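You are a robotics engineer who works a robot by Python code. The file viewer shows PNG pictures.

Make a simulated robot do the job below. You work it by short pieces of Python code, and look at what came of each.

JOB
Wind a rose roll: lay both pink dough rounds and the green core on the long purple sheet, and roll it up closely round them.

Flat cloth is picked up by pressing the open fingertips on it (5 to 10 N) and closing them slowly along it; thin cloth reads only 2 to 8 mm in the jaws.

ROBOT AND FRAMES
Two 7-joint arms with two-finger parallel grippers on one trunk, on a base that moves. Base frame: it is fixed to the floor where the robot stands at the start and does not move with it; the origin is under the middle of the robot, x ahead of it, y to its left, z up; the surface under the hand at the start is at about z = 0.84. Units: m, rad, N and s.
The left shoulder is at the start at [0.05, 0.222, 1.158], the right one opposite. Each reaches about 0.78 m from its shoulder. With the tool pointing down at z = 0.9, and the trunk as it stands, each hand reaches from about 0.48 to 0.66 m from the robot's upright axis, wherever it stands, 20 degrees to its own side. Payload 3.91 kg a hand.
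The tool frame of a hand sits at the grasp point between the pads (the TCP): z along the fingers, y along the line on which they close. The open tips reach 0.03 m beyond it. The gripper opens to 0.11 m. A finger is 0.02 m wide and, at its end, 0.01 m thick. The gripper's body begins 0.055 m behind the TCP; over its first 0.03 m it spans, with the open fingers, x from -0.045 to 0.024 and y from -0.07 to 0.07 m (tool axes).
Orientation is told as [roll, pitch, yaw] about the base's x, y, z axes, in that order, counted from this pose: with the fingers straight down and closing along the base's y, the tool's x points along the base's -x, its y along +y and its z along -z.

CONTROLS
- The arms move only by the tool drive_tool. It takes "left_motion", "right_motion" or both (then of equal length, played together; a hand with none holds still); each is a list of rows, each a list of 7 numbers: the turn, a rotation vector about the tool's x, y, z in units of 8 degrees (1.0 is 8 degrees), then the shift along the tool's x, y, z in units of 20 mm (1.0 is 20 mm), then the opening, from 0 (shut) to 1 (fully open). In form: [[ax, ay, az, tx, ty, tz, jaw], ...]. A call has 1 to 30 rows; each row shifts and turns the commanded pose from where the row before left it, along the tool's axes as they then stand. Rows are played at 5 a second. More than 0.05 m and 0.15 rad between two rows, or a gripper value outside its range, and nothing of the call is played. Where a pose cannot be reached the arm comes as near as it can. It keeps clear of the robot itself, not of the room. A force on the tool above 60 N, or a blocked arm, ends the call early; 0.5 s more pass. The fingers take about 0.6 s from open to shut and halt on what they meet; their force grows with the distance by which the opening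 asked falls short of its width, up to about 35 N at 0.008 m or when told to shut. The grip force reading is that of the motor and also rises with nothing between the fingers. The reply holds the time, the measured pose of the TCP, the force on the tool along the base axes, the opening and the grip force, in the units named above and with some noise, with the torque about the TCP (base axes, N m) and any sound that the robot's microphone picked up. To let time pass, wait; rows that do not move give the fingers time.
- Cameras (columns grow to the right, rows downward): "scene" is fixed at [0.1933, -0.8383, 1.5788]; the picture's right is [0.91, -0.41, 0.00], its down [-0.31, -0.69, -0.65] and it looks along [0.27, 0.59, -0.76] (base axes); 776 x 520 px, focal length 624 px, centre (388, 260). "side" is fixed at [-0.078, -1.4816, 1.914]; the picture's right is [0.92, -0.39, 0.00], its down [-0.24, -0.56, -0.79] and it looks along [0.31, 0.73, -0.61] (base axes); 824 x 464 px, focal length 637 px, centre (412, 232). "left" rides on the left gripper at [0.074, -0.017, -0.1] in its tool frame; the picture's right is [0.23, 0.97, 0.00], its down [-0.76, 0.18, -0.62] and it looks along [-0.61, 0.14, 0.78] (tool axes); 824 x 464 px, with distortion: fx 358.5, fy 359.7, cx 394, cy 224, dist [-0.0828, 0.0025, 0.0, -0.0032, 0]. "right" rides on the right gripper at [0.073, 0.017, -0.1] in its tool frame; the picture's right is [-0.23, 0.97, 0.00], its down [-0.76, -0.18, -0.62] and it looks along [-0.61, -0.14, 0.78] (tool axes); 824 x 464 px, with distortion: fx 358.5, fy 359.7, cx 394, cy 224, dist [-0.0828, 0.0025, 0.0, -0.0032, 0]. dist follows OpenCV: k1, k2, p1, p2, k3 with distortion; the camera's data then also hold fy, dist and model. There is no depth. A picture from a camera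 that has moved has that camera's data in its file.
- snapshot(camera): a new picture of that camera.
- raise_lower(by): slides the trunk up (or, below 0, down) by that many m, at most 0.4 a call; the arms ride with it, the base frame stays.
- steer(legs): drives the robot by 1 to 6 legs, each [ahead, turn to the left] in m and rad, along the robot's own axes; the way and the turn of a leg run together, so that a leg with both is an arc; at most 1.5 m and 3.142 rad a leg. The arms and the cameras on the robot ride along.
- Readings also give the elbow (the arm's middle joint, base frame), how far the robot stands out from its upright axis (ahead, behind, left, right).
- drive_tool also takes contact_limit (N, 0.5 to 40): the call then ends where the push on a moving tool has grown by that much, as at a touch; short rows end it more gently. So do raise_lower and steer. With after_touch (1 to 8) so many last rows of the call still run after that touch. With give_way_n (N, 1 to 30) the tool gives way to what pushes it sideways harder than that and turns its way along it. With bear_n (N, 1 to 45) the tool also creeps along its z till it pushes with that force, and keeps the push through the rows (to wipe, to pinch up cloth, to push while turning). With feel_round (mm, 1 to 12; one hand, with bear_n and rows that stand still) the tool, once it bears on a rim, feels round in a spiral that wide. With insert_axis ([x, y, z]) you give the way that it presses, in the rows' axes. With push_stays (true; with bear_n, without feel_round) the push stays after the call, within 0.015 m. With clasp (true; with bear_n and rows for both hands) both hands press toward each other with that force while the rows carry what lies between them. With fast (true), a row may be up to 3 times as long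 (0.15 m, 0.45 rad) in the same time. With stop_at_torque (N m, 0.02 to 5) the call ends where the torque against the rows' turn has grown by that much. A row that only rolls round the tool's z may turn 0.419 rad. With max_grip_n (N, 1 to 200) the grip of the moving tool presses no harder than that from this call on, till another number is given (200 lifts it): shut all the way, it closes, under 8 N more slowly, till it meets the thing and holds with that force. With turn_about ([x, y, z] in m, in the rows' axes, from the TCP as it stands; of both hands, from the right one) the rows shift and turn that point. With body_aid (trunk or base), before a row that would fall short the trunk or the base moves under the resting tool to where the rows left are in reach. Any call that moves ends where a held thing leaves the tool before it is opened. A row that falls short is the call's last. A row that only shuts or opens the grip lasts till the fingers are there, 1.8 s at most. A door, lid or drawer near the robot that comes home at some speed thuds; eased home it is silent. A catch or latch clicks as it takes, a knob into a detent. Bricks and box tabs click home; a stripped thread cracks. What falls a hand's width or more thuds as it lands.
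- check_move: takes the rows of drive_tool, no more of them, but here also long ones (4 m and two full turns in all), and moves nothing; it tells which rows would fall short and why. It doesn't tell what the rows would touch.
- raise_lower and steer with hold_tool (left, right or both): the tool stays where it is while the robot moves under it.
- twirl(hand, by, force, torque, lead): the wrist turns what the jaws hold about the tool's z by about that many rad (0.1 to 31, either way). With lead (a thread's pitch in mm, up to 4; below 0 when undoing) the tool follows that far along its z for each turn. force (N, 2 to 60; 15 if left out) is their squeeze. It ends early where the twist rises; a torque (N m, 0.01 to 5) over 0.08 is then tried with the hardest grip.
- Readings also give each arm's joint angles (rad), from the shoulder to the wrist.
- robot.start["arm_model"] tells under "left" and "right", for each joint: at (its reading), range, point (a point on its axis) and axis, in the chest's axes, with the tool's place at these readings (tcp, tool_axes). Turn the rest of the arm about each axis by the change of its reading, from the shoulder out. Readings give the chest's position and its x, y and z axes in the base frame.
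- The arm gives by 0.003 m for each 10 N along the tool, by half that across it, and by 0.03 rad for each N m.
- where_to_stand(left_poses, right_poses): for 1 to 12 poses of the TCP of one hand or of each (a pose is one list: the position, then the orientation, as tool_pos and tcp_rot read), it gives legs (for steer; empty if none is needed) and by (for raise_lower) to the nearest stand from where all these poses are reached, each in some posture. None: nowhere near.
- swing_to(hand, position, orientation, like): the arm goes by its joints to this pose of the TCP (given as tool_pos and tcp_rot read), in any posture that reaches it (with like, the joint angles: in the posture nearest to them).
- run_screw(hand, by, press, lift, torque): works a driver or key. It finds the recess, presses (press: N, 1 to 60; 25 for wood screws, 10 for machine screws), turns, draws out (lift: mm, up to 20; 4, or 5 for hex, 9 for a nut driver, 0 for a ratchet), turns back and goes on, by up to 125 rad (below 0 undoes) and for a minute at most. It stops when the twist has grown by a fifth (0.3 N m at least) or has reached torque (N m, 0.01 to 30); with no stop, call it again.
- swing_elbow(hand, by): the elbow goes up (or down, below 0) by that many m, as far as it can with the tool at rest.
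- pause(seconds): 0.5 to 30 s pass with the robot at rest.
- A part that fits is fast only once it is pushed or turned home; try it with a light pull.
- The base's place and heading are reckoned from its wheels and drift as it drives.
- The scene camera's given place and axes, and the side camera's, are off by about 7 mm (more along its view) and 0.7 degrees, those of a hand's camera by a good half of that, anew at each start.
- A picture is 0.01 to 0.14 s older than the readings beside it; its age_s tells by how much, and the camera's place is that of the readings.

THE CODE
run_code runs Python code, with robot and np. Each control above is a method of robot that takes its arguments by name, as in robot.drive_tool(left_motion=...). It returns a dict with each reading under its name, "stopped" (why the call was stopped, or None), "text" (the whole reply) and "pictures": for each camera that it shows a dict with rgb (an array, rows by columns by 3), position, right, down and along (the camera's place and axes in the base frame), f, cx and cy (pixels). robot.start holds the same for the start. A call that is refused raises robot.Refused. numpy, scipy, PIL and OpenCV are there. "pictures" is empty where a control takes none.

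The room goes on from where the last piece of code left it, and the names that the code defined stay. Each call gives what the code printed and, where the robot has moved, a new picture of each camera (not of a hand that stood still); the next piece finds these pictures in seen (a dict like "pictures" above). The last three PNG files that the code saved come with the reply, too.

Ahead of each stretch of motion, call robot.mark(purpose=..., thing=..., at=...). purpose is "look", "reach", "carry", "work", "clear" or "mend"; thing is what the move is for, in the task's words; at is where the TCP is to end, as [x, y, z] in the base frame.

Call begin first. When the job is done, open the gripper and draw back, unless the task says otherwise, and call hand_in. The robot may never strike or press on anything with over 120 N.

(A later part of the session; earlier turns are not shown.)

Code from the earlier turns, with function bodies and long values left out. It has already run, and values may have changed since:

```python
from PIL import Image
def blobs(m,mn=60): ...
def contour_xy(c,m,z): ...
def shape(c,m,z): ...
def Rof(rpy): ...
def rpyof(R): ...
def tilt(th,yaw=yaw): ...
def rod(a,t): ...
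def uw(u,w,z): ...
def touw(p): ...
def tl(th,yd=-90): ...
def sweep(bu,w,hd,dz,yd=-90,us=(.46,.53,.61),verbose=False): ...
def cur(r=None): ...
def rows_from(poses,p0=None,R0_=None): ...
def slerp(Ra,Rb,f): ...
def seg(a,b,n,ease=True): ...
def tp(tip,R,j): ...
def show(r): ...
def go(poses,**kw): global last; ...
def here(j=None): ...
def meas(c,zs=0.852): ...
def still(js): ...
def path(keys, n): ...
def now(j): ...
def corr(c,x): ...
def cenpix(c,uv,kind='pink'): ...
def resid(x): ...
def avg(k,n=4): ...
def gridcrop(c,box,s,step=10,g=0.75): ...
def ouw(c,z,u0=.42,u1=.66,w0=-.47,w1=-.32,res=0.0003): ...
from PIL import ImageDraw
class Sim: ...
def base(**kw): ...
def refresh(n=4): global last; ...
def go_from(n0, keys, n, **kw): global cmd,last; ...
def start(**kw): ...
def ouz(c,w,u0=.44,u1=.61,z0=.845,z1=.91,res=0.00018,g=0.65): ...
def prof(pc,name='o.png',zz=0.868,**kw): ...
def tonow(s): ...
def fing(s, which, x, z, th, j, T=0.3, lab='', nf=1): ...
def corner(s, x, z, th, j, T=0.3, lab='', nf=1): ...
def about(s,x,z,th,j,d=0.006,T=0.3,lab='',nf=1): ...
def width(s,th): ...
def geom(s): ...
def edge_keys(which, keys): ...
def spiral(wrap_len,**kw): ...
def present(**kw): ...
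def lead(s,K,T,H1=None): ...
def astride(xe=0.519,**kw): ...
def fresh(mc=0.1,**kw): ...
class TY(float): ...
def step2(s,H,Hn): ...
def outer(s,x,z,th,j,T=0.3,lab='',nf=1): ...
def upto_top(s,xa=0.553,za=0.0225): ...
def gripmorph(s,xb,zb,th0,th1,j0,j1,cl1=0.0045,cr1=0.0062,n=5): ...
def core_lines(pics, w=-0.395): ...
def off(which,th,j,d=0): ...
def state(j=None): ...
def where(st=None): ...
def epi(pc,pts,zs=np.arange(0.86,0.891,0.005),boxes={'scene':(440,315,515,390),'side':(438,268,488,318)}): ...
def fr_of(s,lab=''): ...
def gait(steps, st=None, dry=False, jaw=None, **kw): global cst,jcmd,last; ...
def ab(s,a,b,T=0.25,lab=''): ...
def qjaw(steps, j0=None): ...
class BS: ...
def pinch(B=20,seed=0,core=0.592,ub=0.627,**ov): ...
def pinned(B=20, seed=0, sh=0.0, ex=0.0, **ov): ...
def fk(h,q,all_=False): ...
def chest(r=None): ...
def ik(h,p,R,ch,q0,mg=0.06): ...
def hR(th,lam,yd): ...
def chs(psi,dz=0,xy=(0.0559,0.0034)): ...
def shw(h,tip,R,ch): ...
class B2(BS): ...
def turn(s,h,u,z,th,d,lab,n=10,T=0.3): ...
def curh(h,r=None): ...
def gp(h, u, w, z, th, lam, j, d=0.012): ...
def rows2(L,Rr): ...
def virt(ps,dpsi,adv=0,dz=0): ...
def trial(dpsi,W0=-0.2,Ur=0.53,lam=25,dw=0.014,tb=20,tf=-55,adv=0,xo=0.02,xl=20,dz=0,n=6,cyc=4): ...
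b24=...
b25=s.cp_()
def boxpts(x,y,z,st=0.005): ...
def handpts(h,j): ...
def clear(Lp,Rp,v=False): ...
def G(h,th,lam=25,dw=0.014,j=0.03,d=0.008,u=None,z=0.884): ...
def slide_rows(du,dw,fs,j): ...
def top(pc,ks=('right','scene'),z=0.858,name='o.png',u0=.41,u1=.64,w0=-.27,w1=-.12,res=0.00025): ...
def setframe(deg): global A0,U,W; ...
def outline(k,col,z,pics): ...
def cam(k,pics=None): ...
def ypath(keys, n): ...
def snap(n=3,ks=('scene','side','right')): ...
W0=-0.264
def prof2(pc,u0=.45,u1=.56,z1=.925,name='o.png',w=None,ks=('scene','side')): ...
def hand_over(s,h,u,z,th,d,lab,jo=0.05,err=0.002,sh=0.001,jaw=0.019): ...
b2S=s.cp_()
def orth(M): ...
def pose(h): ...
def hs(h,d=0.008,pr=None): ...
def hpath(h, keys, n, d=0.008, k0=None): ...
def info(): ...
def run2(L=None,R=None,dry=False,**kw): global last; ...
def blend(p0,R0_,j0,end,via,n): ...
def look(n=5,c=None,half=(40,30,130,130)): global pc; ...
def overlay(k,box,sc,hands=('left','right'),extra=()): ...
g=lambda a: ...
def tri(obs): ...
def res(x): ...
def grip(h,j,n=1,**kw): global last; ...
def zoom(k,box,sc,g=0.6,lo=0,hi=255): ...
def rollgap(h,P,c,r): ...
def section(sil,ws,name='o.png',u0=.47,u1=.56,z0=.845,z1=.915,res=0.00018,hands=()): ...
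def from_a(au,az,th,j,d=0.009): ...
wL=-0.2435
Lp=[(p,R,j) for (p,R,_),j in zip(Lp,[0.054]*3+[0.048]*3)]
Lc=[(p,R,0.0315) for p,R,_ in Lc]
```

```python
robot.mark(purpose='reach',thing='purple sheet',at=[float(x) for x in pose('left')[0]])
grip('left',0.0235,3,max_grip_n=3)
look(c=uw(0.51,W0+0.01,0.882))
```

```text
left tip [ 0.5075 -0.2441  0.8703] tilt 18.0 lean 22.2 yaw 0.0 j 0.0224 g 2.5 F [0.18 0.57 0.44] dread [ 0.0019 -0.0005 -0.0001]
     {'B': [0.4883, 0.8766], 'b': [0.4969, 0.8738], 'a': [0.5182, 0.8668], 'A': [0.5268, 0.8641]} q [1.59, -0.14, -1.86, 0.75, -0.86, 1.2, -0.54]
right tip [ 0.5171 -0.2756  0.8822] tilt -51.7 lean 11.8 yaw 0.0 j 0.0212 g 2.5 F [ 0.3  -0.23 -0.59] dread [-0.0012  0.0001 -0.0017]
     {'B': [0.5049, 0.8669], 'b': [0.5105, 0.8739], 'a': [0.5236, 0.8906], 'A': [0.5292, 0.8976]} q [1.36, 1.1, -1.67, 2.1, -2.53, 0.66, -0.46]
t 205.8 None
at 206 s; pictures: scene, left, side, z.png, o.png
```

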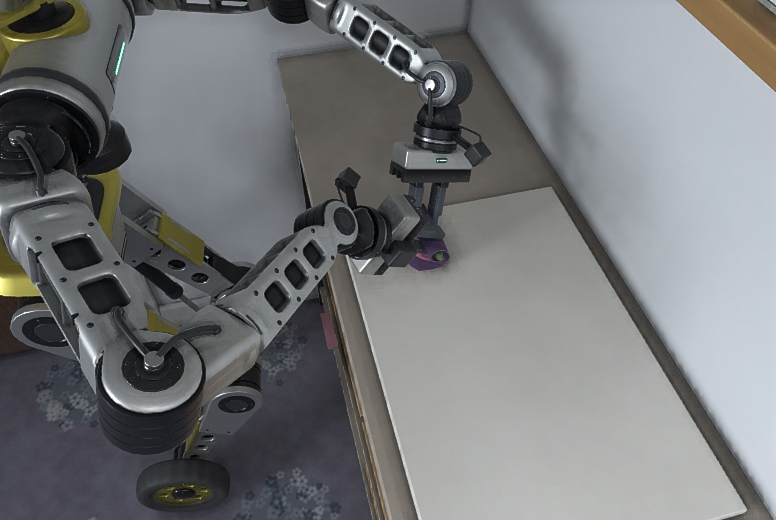

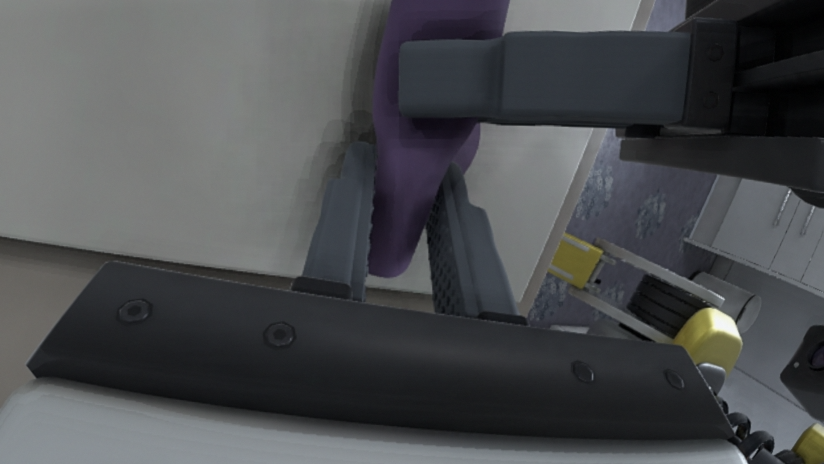

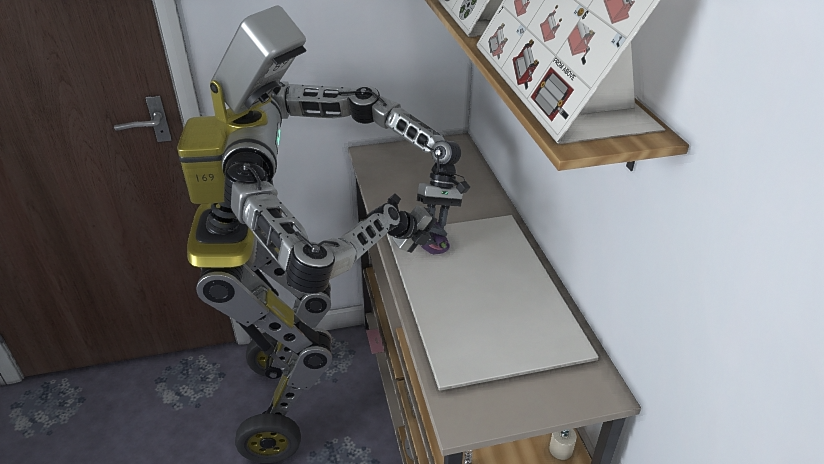

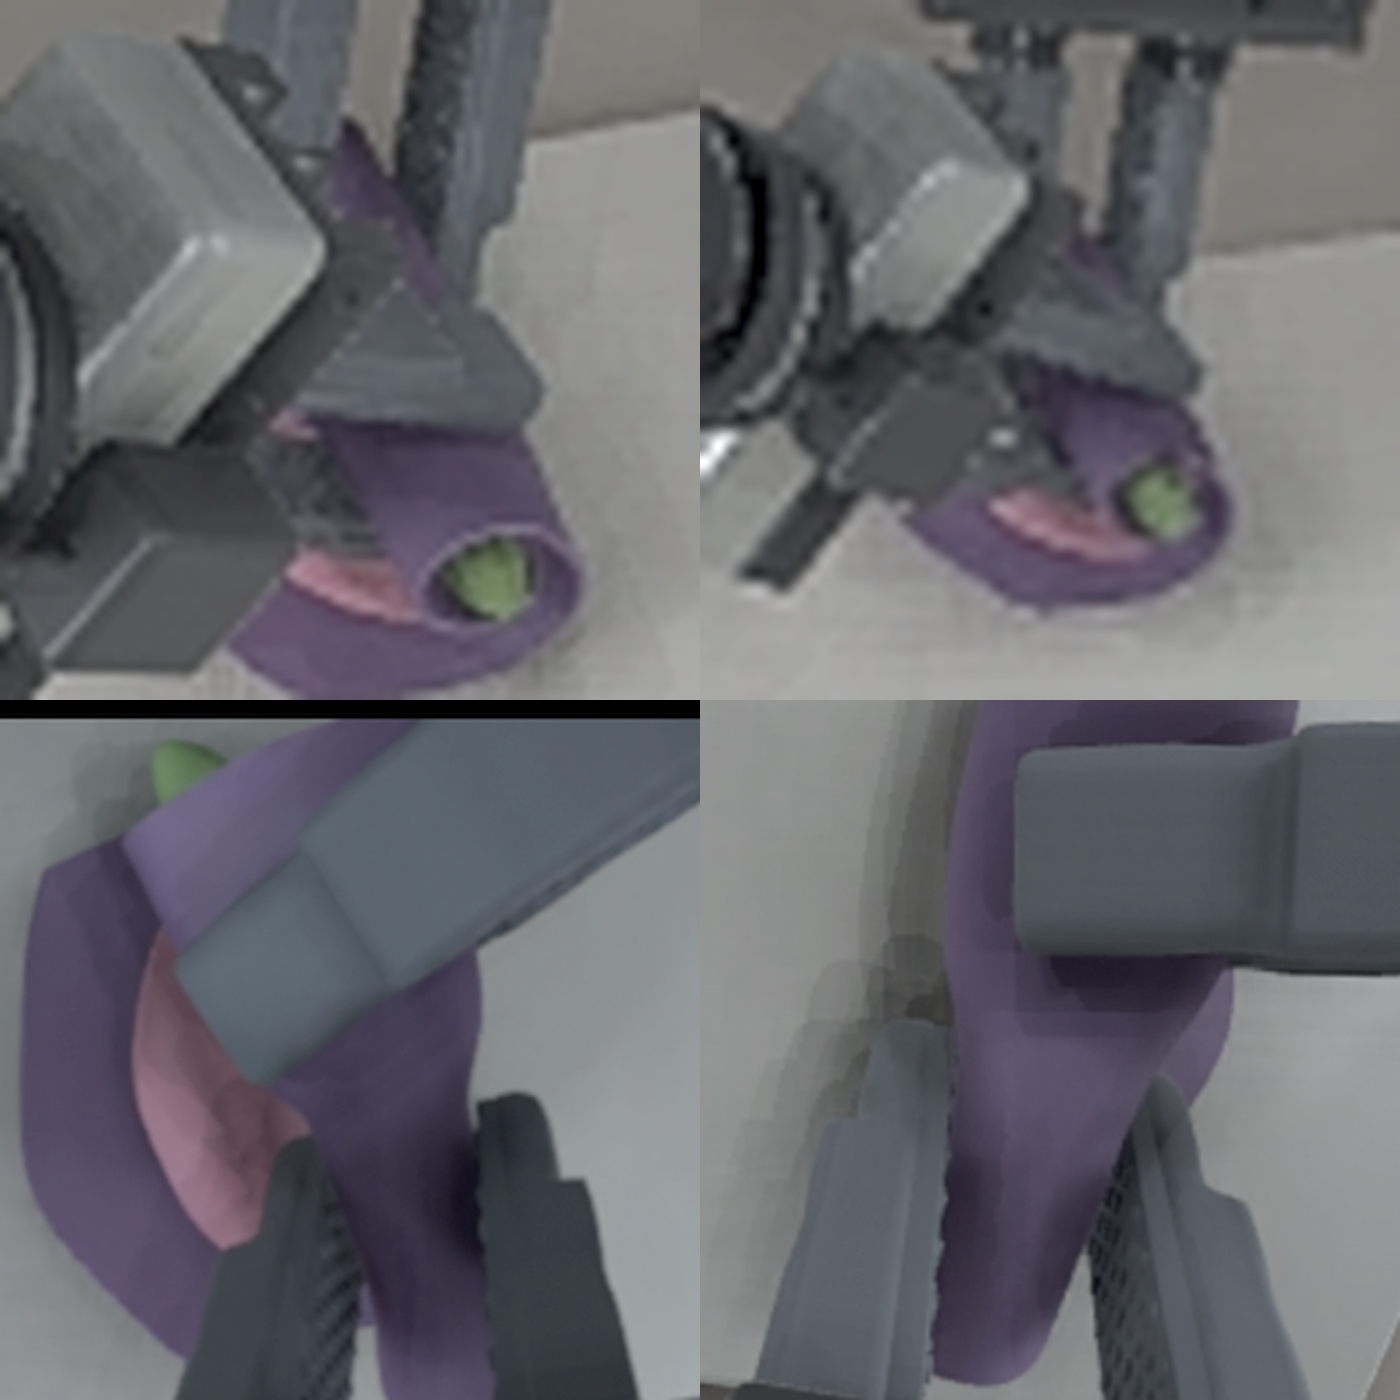

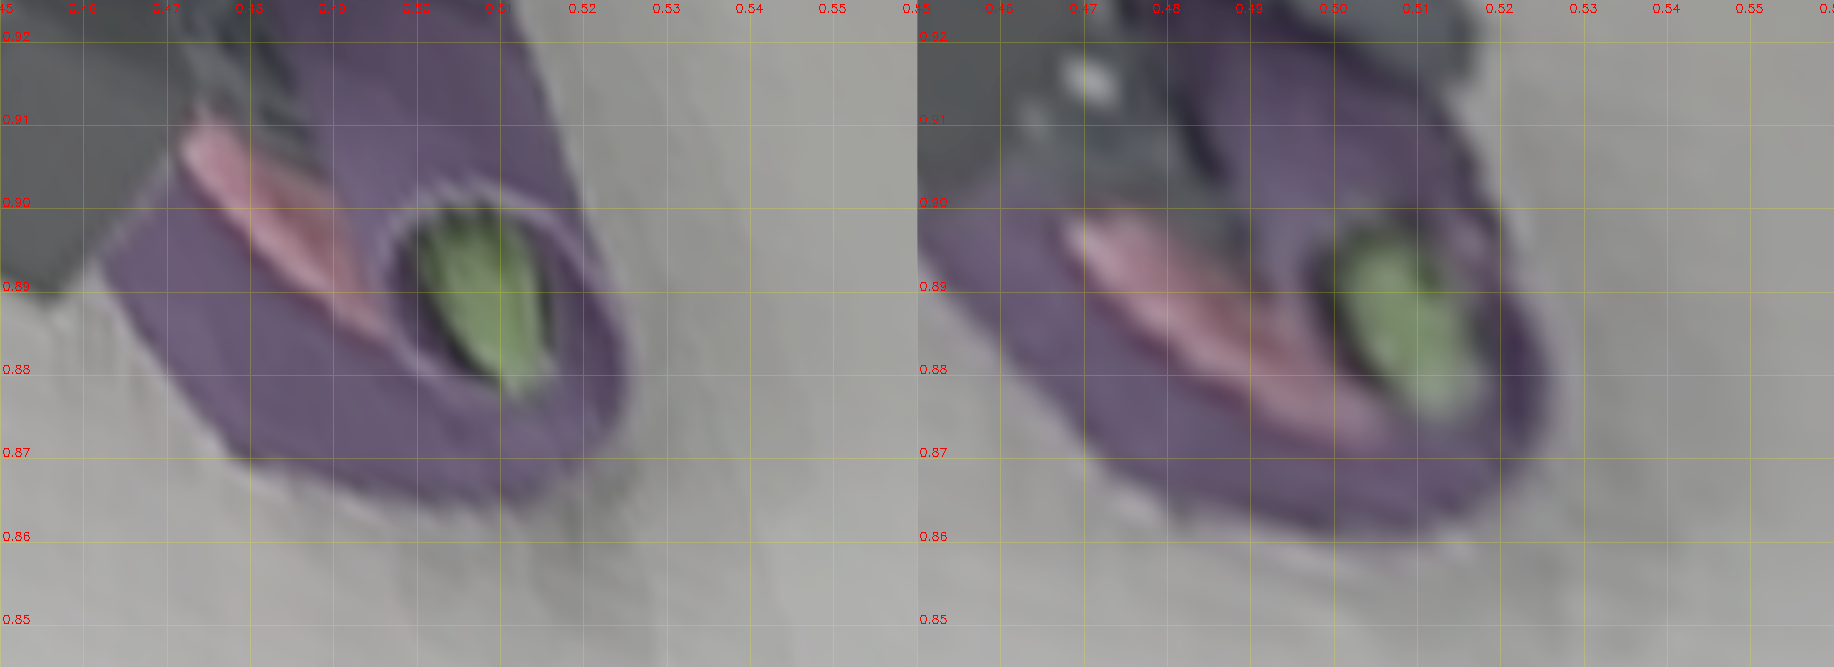

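```python
grip('left',0.0203,1,max_grip_n=2.5)
kR=hs('right');t=np.radians(52);ey=np.array([np.cos(t),np.sin(t)]);ax=np.array([-np.sin(t),np.cos(t)])
c1=kR[[0,2]]+0.002*ey
Rp=[(p,R,0.029) for p,R,j in hpath('right',[(1,c1[0],None,c1[1],None,None,None)],2)]
robot.mark(purpose='clear',thing='purple sheet',at=[float(x) for x in Rp[-1][0]])
run2(R=Rp)
look(c=uw(0.51,W0+0.005,0.882))
```

```text
left tip [ 0.5098 -0.2441  0.8709] tilt 18.0 lean 22.1 yaw -0.0 j 0.0224 g 2.6 F [-0.28  0.8   0.37] dread [-0.0005 -0.0007 -0.0009]
     {'B': [0.4906, 0.8772], 'b': [0.4992, 0.8744], 'a': [0.5205, 0.8675], 'A': [0.529, 0.8647]} q [1.59, -0.14, -1.86, 0.74, -0.86, 1.2, -0.54]
right tip [ 0.5171 -0.2756  0.8822] tilt -51.7 lean 11.8 yaw 0.0 j 0.0212 g 2.2 F [ 0.15 -0.49 -0.58] dread [-0.0012  0.0001 -0.0017]
     {'B': [0.5049, 0.8669], 'b': [0.5105, 0.8739], 'a': [0.5236, 0.8906], 'A': [0.5292, 0.8976]} q [1.36, 1.1, -1.67, 2.1, -2.53, 0.66, -0.46]
t 206.2 None
left tip [ 0.5098 -0.2441  0.8709] tilt 18.0 lean 22.1 yaw -0.0 j 0.0218 g 1.5 F [-0.79 -0.14  0.9 ] dread [-0.0005 -0.0007 -0.0009]
     {'B': [0.4909, 0.8771], 'b': [0.4995, 0.8743], 'a': [0.5202, 0.8676], 'A': [0.5288, 0.8648]} q [1.59, -0.14, -1.86, 0.74, -0.86, 1.2, -0.54]
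right tip [ 0.5175 -0.2768  0.8817] tilt -51.6 lean 11.7 yaw 0.1 j 0.0294 g 0.2 F [ 0.2   0.01 -0.4 ] dread [ 0.0007 -0.0003  0.0004]
     {'B': [0.5028, 0.8631], 'b': [0.5084, 0.8702], 'a': [0.5266, 0.8932], 'A': [0.5322, 0.9003]} q [1.36, 1.1, -1.67, 2.1, -2.52, 0.66, -0.47]
t 206.8 None
at 207 s; pictures: scene, right, side, z.png, o.png
```

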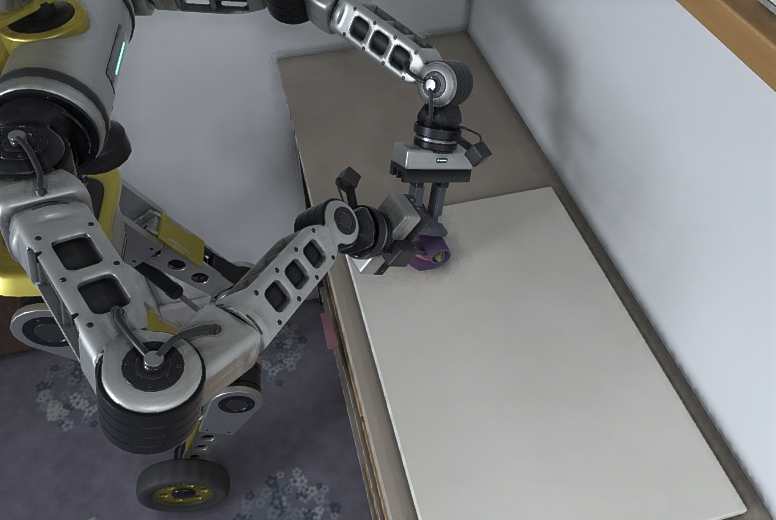

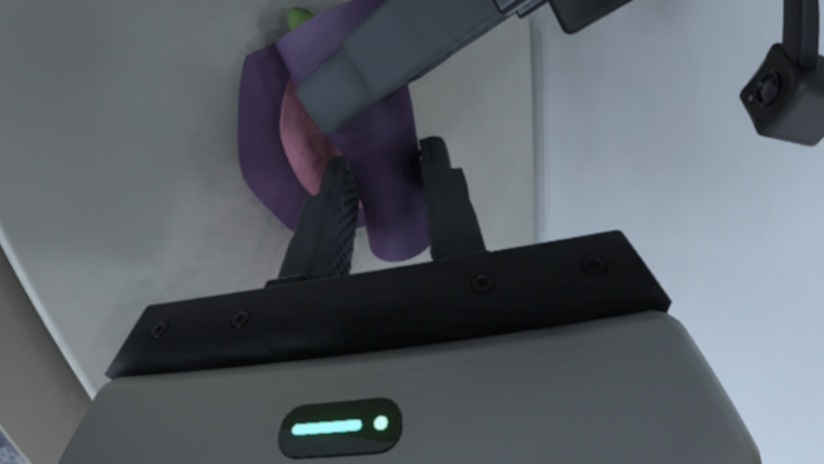

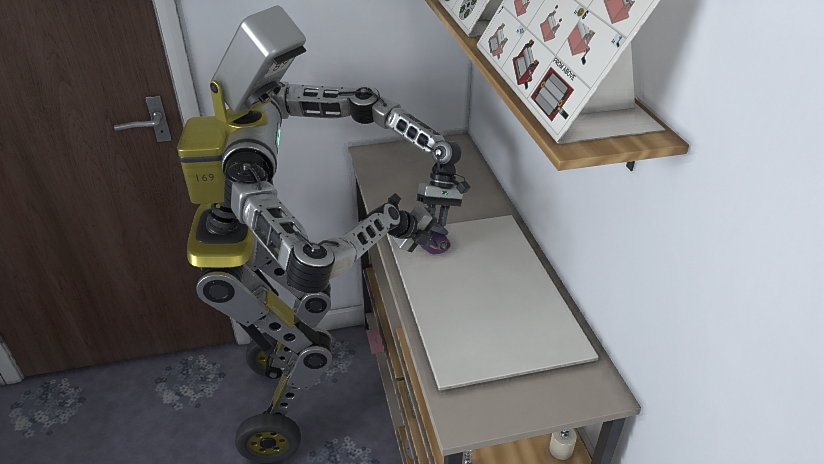

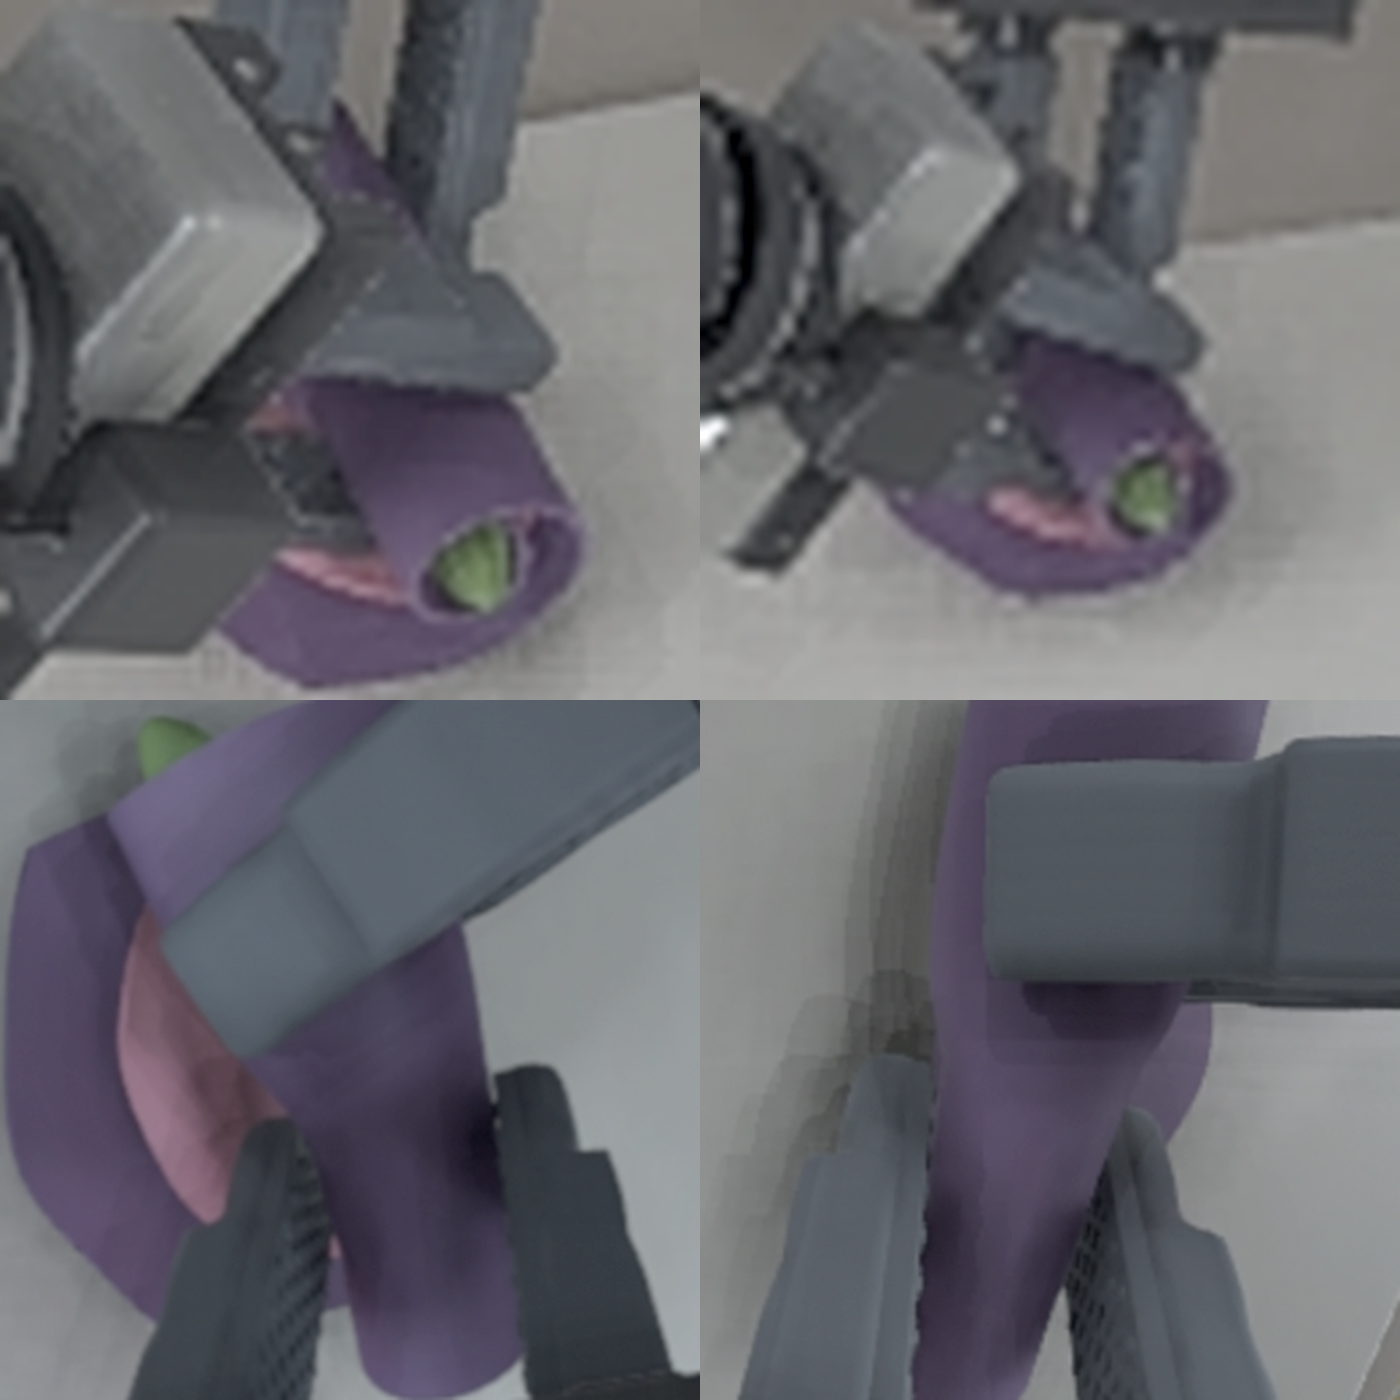

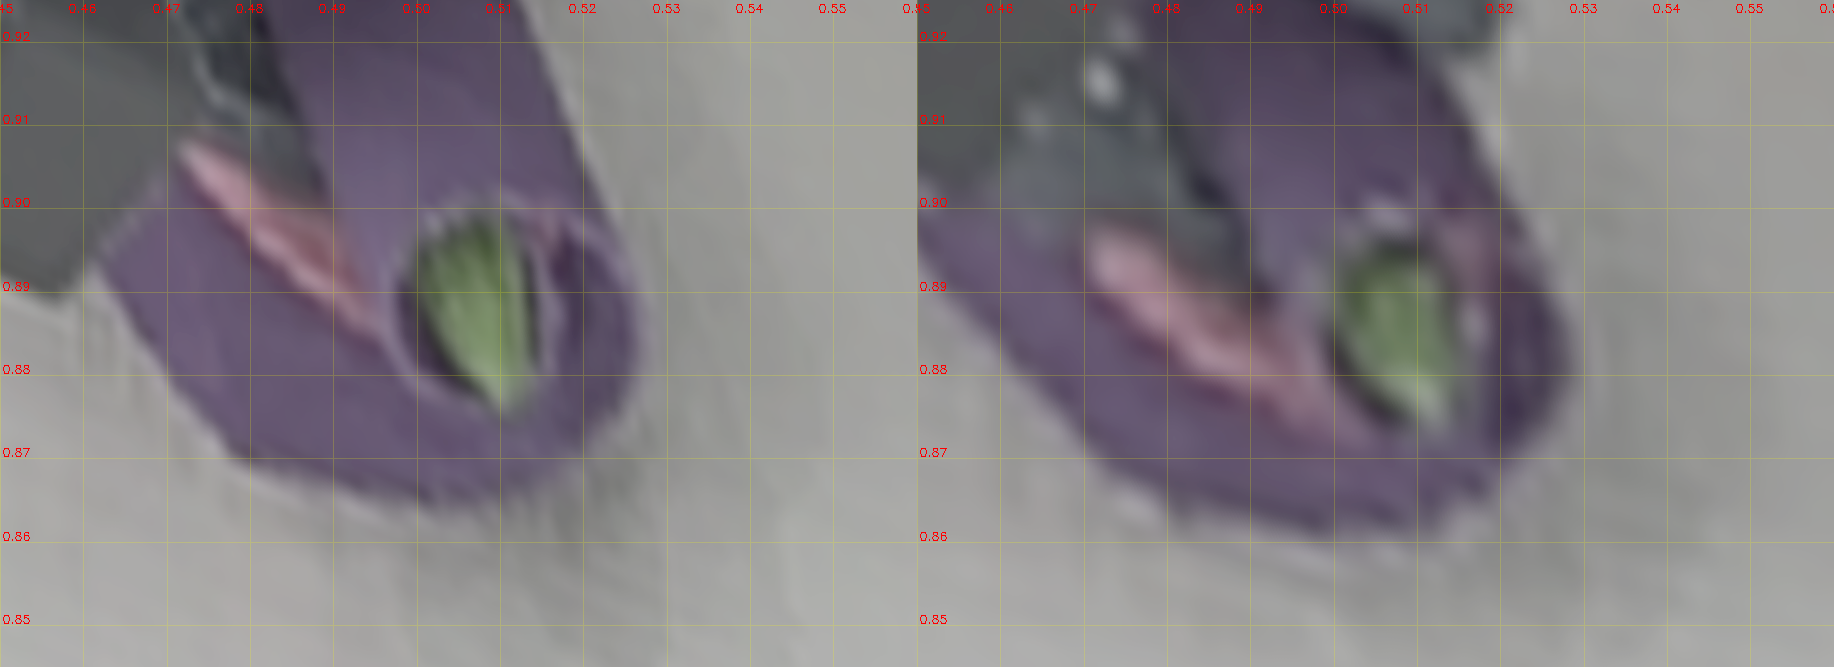

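```python
def dr2(states,ins,name='sim.png',span=0.10,Wd=260,c0=None):
    k=Wd/span;Hd=int(0.062*k);im=Image.new('RGB',(Wd*len(states),Hd*len(ins)),'white')
    for r,b in enumerate(ins):
        for n,(x,c,e,H,j2,of,P,idx,wd,lab) in enumerate(states):
            t=Image.new('RGB',(Wd,Hd),'white');d=ImageDraw.Draw(t);x0=(c0 or np.median(c.real))-span*0.55;Q=lambda p:((p.real-x0)*k,Hd-12-p.imag*k)
            d.line([Q(0j),Q(1+0j)],fill='black')
            for g_ in np.arange(.4,.7,.02): d.text((Q(g_+0j)[0]-10,Hd-11),f'{g_:.2f}',fill='black')
            for h in(0,1):
                ey=np.exp(-1j*np.radians(H[h,2]));o=H[h,0]+1j*H[h,1]+of[h,b]
                for sg in(1,-1): d.polygon([Q(o+ey*(sg*(j2[h,b]/2+p)+1j*q)) for p,q in((0,0),(.009,0),(.009,.08),(0,.08))],fill=('gray','lightblue')[h])
            y=np.exp(1j*np.arange(24)*np.pi/12);ea=abs(e[b])+1e-9;d.polygon([Q(p) for p in c[b]+P['r0'][b]*(np.cosh(ea)*y+np.sinh(ea)/ea*e[b]*y.conj())],fill='green')
            for ix,col in zip(idx,('purple','pink','hotpink')): d.line([Q(p) for p in x[b,ix]],fill=col,width=int(P['t'][b]*k*0.8),joint='curve')
            d.text((3,3),f'#{b} {lab} w{wd[b]:.0f}',fill='red');d.rectangle([0,0,Wd-1,Hd-1],outline='black');im.paste(t,(Wd*n,Hd*r))
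    im.save(name)
def st_(s,lab=''): return (s.x.copy(),s.c.copy(),s.e.copy(),s.hs.copy(),s.j2.copy(),s.of.copy(),s.P,s.idx,s.wind(),lab)
dr2([st_(b2S,'S'),st_(b24,'24'),st_(b25,'25')],(0,2,6,9,11,13,15,10))
for q in (b24,b25): print((q.x[:,0]-q.c).round(3))
print(b24.P['t'].round(4),b24.P['c'].round(4),b24.P['mu'].round(2),b24.P['mc'].round(3))
```

```text
[-0.028-0.032j -0.083-0.016j -0.031-0.029j -0.012-0.032j -0.029-0.02j  -0.005-0.026j -0.012-0.032j -0.015-0.031j -0.008-0.024j -0.016-0.031j -0.019-0.031j -0.015-0.032j
 -0.01 -0.031j -0.03 -0.03j  -0.008-0.033j -0.015-0.031j -0.012-0.03j  -0.093-0.015j -0.022-0.031j -0.017-0.027j]
[-0.008-0.033j -0.08 -0.016j -0.013-0.028j  0.02 -0.031j -0.024-0.015j  0.03 -0.008j  0.017-0.029j  0.029-0.026j  0.035+0.01j   0.004-0.017j  0.005-0.027j  0.018-0.033j
  0.034-0.015j -0.005-0.029j  0.039-0.022j  0.021-0.028j  0.026-0.026j -0.095-0.015j -0.001-0.027j -0.015-0.017j]
[0.0024 0.0027 0.0028 0.0025 0.0023 0.0029 0.0025 0.003  0.0026 0.0027 0.0024 0.0026 0.0028 0.0022 0.0029 0.0029 0.0025 0.0027 0.0023 0.0023] [0.019  0.0226 0.0192 0.0202 0.0178 0.0204 0.0172 0.0222 0.0228 0.022  0.0198 0.0208 0.0186 0.0216 0.021  0.0214 0.018  0.0184 0.0196 0.0174] [0.96 0.5  0.98 0.6  0.44 0.48 0.8  0.72 0.9  0.68 0.54 0.84 0.66 0.92 0.62 0.78 0.56 0.74 0.86 0.42] [0.041 0.073 0.067 0.077 0.045 0.063 0.051 0.057 0.059 0.069 0.055 0.053 0.049 0.065 0.071 0.075 0.047 0.079 0.061 0.043]
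at 207 s; pictures: sim.png
```

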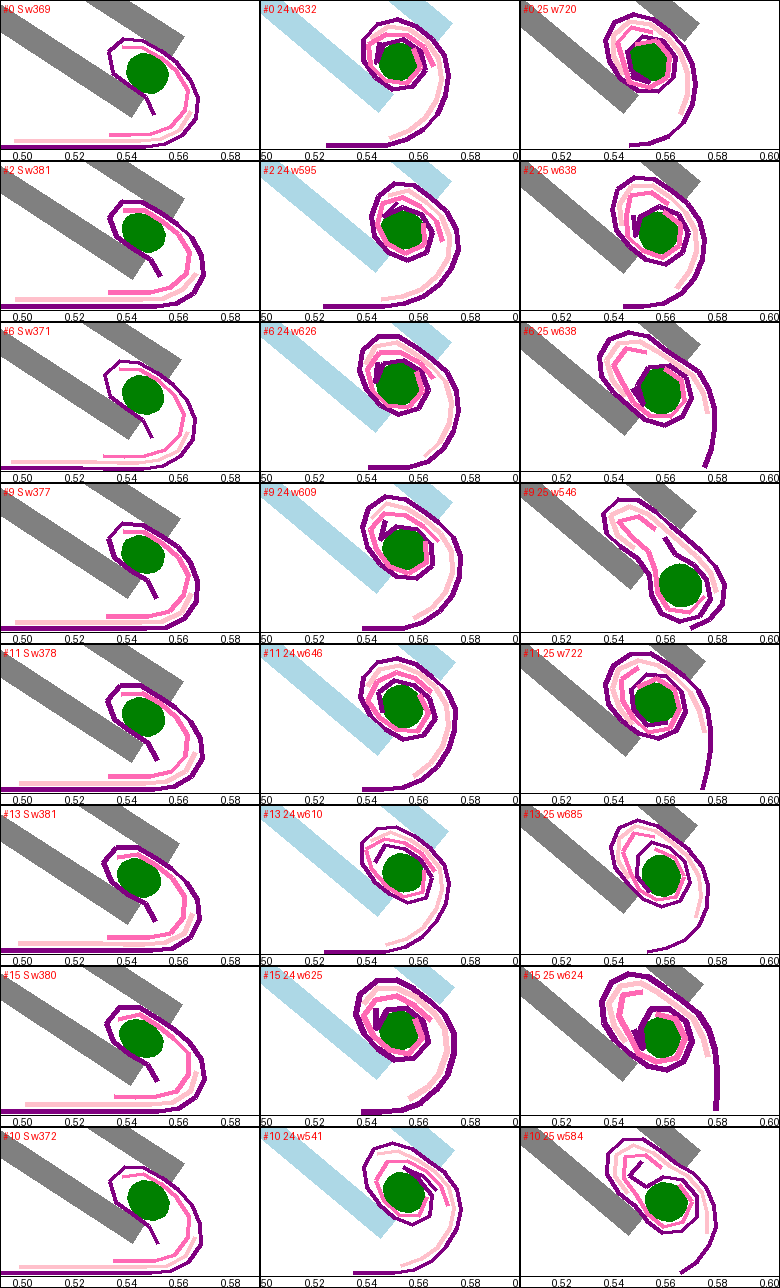

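```python
import time,copy
def sel(s,ix):
    ix=np.array(ix);q=s.cp_();B=len(ix);q.B=B;q.P={k:v[ix].copy() for k,v in s.P.items()}
    for a in ('kb','th0','x','v','sb','c','cv','cw','e','ep','eb','ja'): setattr(q,a,getattr(s,a)[ix].copy())
    for a in ('F','j2','of','of0'):
        if hasattr(s,a): setattr(q,a,getattr(s,a)[:,ix].copy())
    q.sp=np.zeros(B*q.N*q.M);q.sd=np.zeros((5,B*q.NP));q.pl=None;q.cp=None;q.k=0;return q
def tipinfo(s):
    x=s.x[:,s.idx[0]];r=x[:,:10];return (x[:,0]-s.c).real
print(b24.hs,b24.jc,b24.j2[1].round(4),b24.Fmax,(b24.c+0.853j).round(4)[[0,2,13,6,11,15]])
t0=time.time()
E=sel(b24,[0,2,13,0,2,13,0,2,13,11,15,6]);E.of0=np.zeros_like(E.of)
E.Fmax=b24.Fmax;S=[st_(E,'L4')]
c=np.median(E.c)+0.853j
hand_over(E,0,c.real,c.imag,18,0.007,'R',jo=0.046,err=0.001,sh=0.002,jaw=0.022);S.append(st_(E,'R grip'))
turn(E,0,0.553,0.873,0,0.007,'t0',T=0.2);S.append(st_(E,'0'))
turn(E,0,0.553,0.878,-25,0.007,'t25',T=0.2);S.append(st_(E,'-25'))
E5=E.cp_()
turn(E,0,0.553,0.882,-45,0.007,'t45',T=0.2);S.append(st_(E,'-45'))
print(tipinfo(E5).round(3),tipinfo(E).round(3),time.time()-t0)
dr2(S,(0,1,2,3,4,5,9))
```

```text
[[  0.551    0.147    0.       0.04  ]
 [  0.5587   0.0316 -50.       0.05  ]] [0.04, 0.012] [0.0262 0.0123 0.0276 0.029  0.0145 0.0233 0.0273 0.0309 0.0246 0.0278 0.0263 0.0284 0.0313 0.0245 0.031  0.0287 0.0274 0.0122 0.0249 0.0222] 9.0 [0.5521+0.8865j 0.5539+0.8839j 0.554 +0.8842j 0.5523+0.8864j 0.5538+0.8863j 0.5526+0.8854j]
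R      624 561 590 625 577 558 623 576 592 630 566 598 j [0.0299 0.04  ] c 0.5529 0.8827
t0     652 578 618 652 602 574 651 603 620 659 592 616 j [0.0286 0.04  ] c 0.5515 0.8704
t25    684 609 657 684 609 610 683 604 658 699 628 649 j [0.0282 0.04  ] c 0.5527 0.8746
t45    711 637 688 711 628 640 710 630 688 728 647 659 j [0.0278 0.04  ] c 0.5542 0.8786
[-0.026 -0.025 -0.025 -0.026 -0.031 -0.021 -0.026 -0.032 -0.023 -0.009 -0.008 -0.011] [-0.016 -0.017 -0.014 -0.016 -0.02  -0.011 -0.016 -0.023 -0.013  0.001  0.002  0.002] 14.928009271621704
at 207 s; pictures: sim.png
```

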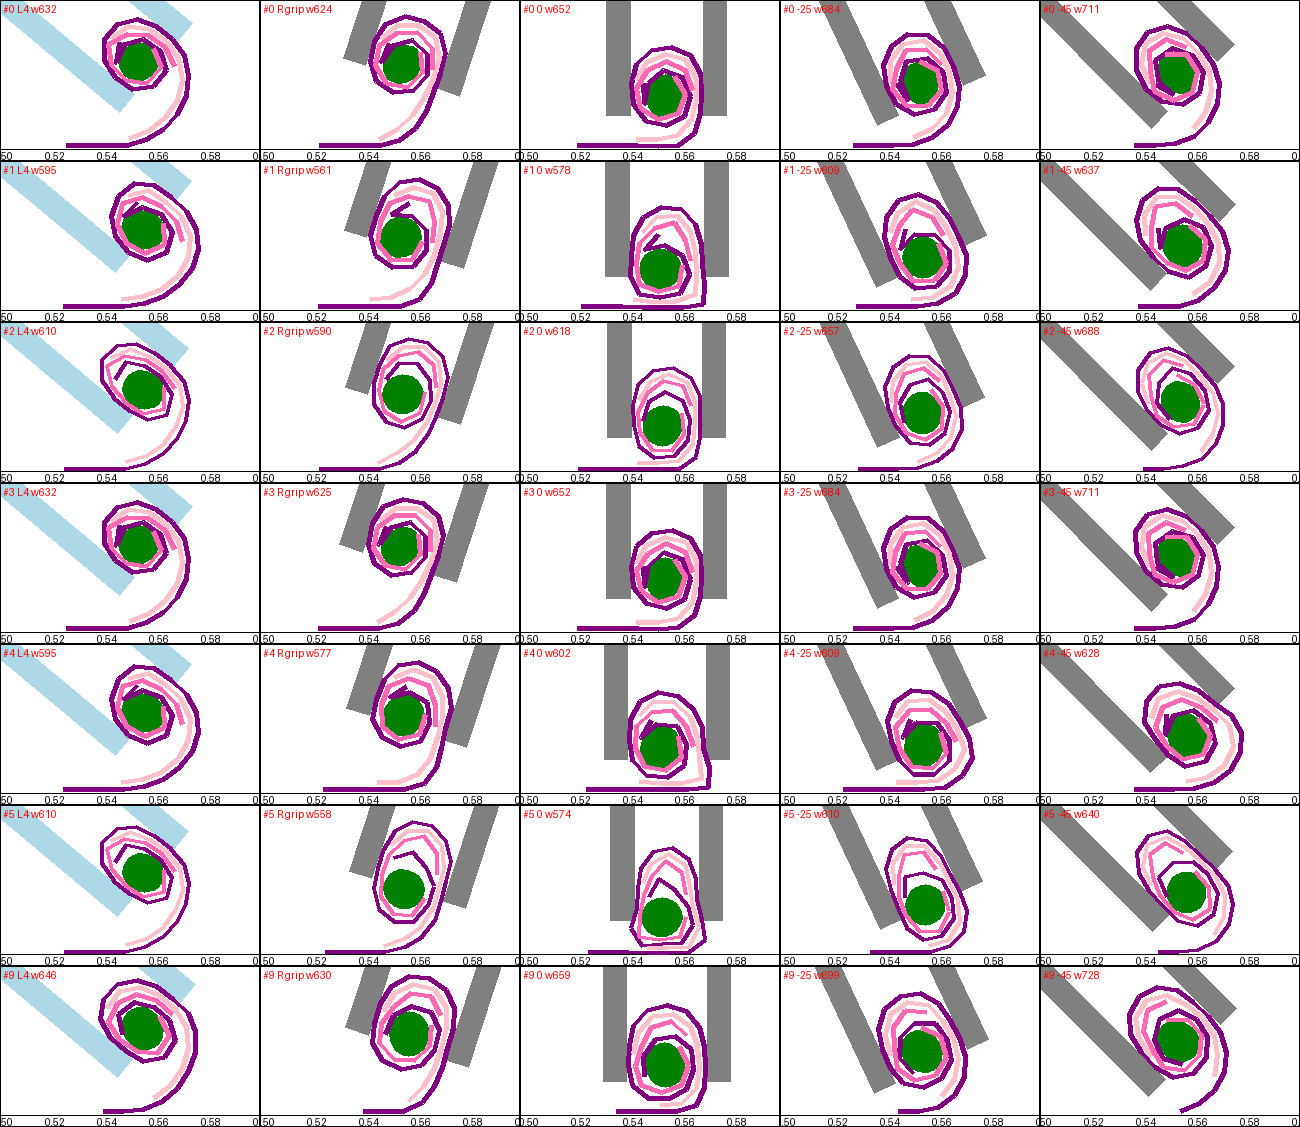

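```python
t0=time.time()
E6=E.cp_();S=[]
c=np.median(E6.c)+0.853j
hand_over(E6,1,c.real,c.imag,18,0.005,'L6',jo=0.046,err=0.001,sh=0.003j,jaw=0.022);S.append(st_(E6,'L grip'))
turn(E6,1,0.553,0.871,-5,0.005,'t0',T=0.2);S.append(st_(E6,'-5'));print(tipinfo(E6).round(3))
turn(E6,1,0.553,0.8745,-25,0.005,'t25',T=0.2);S.append(st_(E6,'-25'));print(tipinfo(E6).round(3));E6a=E6.cp_()
turn(E6,1,0.553,0.8785,-45,0.005,'t45',T=0.2);S.append(st_(E6,'-45'));print(tipinfo(E6).round(3))
E7=E6.cp_();c=np.median(E7.c)+0.853j
hand_over(E7,0,c.real,c.imag,15,0.005,'R7',jo=0.046,err=0.001,sh=0.003j,jaw=0.022);S.append(st_(E7,'R grip'));print(tipinfo(E7).round(3))
turn(E7,0,0.553,0.870,-5,0.005,'t0',T=0.2);S.append(st_(E7,'-5'));print(tipinfo(E7).round(3))
print(time.time()-t0);dr2(S,(0,1,2,3,4,5,9,10),Wd=240,span=0.09)
```

```text
L6     700 634 689 700 609 642 697 626 688 717 633 649 j [0.04   0.0305] c 0.5534 0.8777
t0     727 670 723 727 612 680 729 646 723 751 663 684 j [0.04   0.0297] c 0.5529 0.8705
[-0.019 -0.015 -0.016 -0.019 -0.021 -0.012 -0.019 -0.024 -0.014 -0.001  0.002 -0.   ]
t25    751 670 754 750 634 712 750 645 752 750 641 685 j [0.04   0.0292] c 0.5529 0.874
[-0.011 -0.015 -0.007 -0.011 -0.017 -0.004 -0.011 -0.024 -0.005  0.013  0.023  0.011]
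t45    751 658 772 751 648 722 750 637 768 737 621 685 j [0.04   0.0284] c 0.5552 0.8764
[-0.008 -0.016  0.005 -0.008 -0.01   0.009 -0.008 -0.024  0.006  0.031  0.026  0.024]
R7     722 656 724 724 633 655 726 635 736 701 528 695 j [0.0306 0.04  ] c 0.5546 0.8738
[-0.01  -0.016  0.006 -0.011 -0.009  0.01  -0.011 -0.024  0.007  0.015  0.016  0.01 ]
t0     737 678 757 744 660 661 744 659 768 632 533 703 j [0.0298 0.04  ] c 0.5535 0.8694
[-0.009 -0.012  0.004 -0.009 -0.007  0.011 -0.01  -0.021  0.005  0.016  0.013  0.013]
24.980165719985962
at 207 s; pictures: sim.png
```

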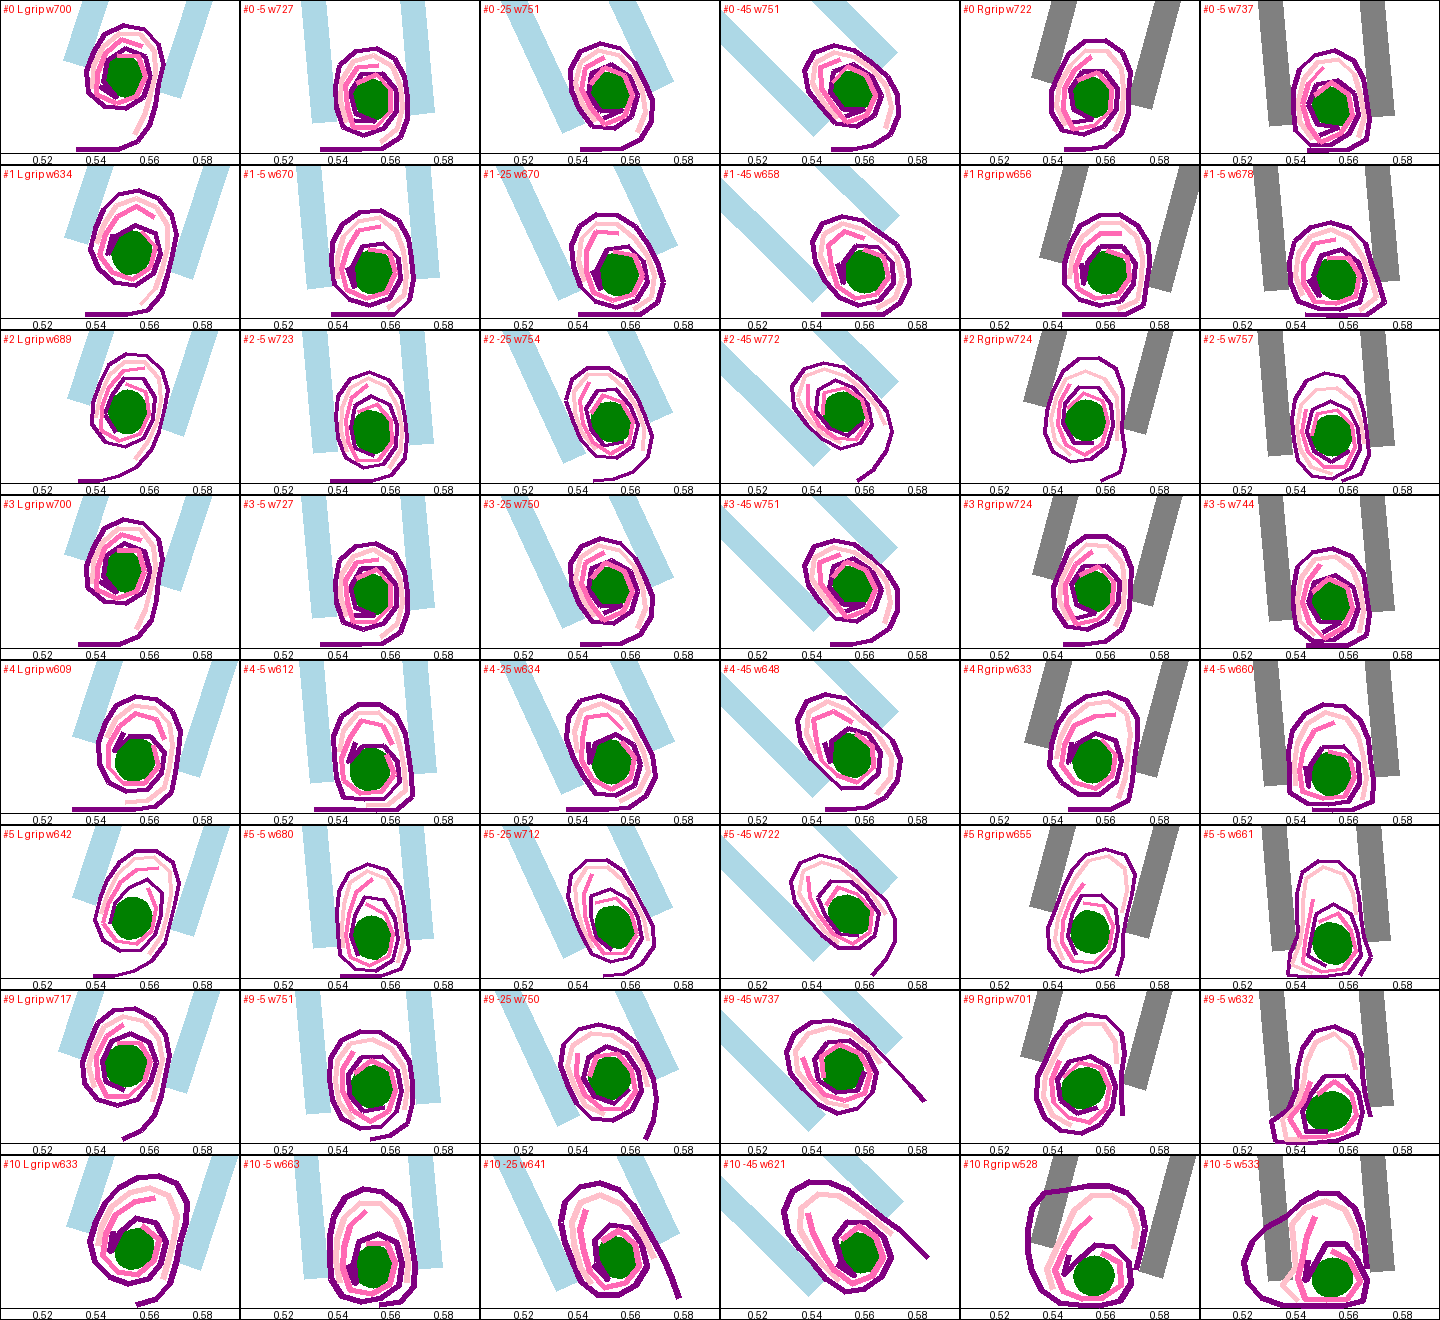

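```python
def release(q,h,S):
    j=q.j2[h].mean()
    for jj in np.linspace(j,j+0.022,8)[1:]: q.mv(h,'m',None,None,None,None,jaw=jj,T=0.06)
    S.append(st_(q,'open'));q.put(h,0.55,1.0,0,0.04);q.mv(h,'m',None,None,None,None,T=0.7);S.append(st_(q,'free'));print(q.wind().round(0),tipinfo(q).round(3))
t0=time.time();S=[]
q=E6a.cp_();turn(q,1,0.553,0.8705,-25,0.005,'low',T=0.1);S.append(st_(q,'L-25'));print(tipinfo(q).round(3));release(q,1,S)
q=E7.cp_();turn(q,0,0.553,0.872,-25,0.005,'low',T=0.15);S.append(st_(q,'R-25'));print(tipinfo(q).round(3));release(q,0,S)
print(time.time()-t0);dr2(S,(0,1,2,3,4,5,8,9,10),Wd=240,span=0.11,c0=0.558)
```

```text
low    747 663 753 747 634 712 748 636 750 742 627 677 j [0.04   0.0292] c 0.553 0.87
[-0.011 -0.015 -0.007 -0.012 -0.017 -0.004 -0.011 -0.024 -0.005  0.014  0.026  0.012]
[ 86.  84. 289.  88.  86. 573.  86.  85. 439. 490. 449. 592.] [-0.123 -0.126 -0.084 -0.132 -0.129 -0.016 -0.13  -0.113 -0.054  0.015  0.057  0.009]
low    767 689 741 769 685 639 764 662 757 612 532 710 j [0.0291 0.04  ] c 0.5534 0.8712
[-0.003 -0.011  0.025 -0.004 -0.003  0.021 -0.006 -0.02   0.023  0.014  0.011  0.016]
[628. 138.  82. 562. 560. 402.  85.  85.  82. 360.  84.  76.] [-0.013 -0.101 -0.135 -0.027 -0.016  0.065 -0.127 -0.1   -0.132  0.05  -0.134 -0.148]
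26.4636971950531
at 207 s; pictures: sim.png
```

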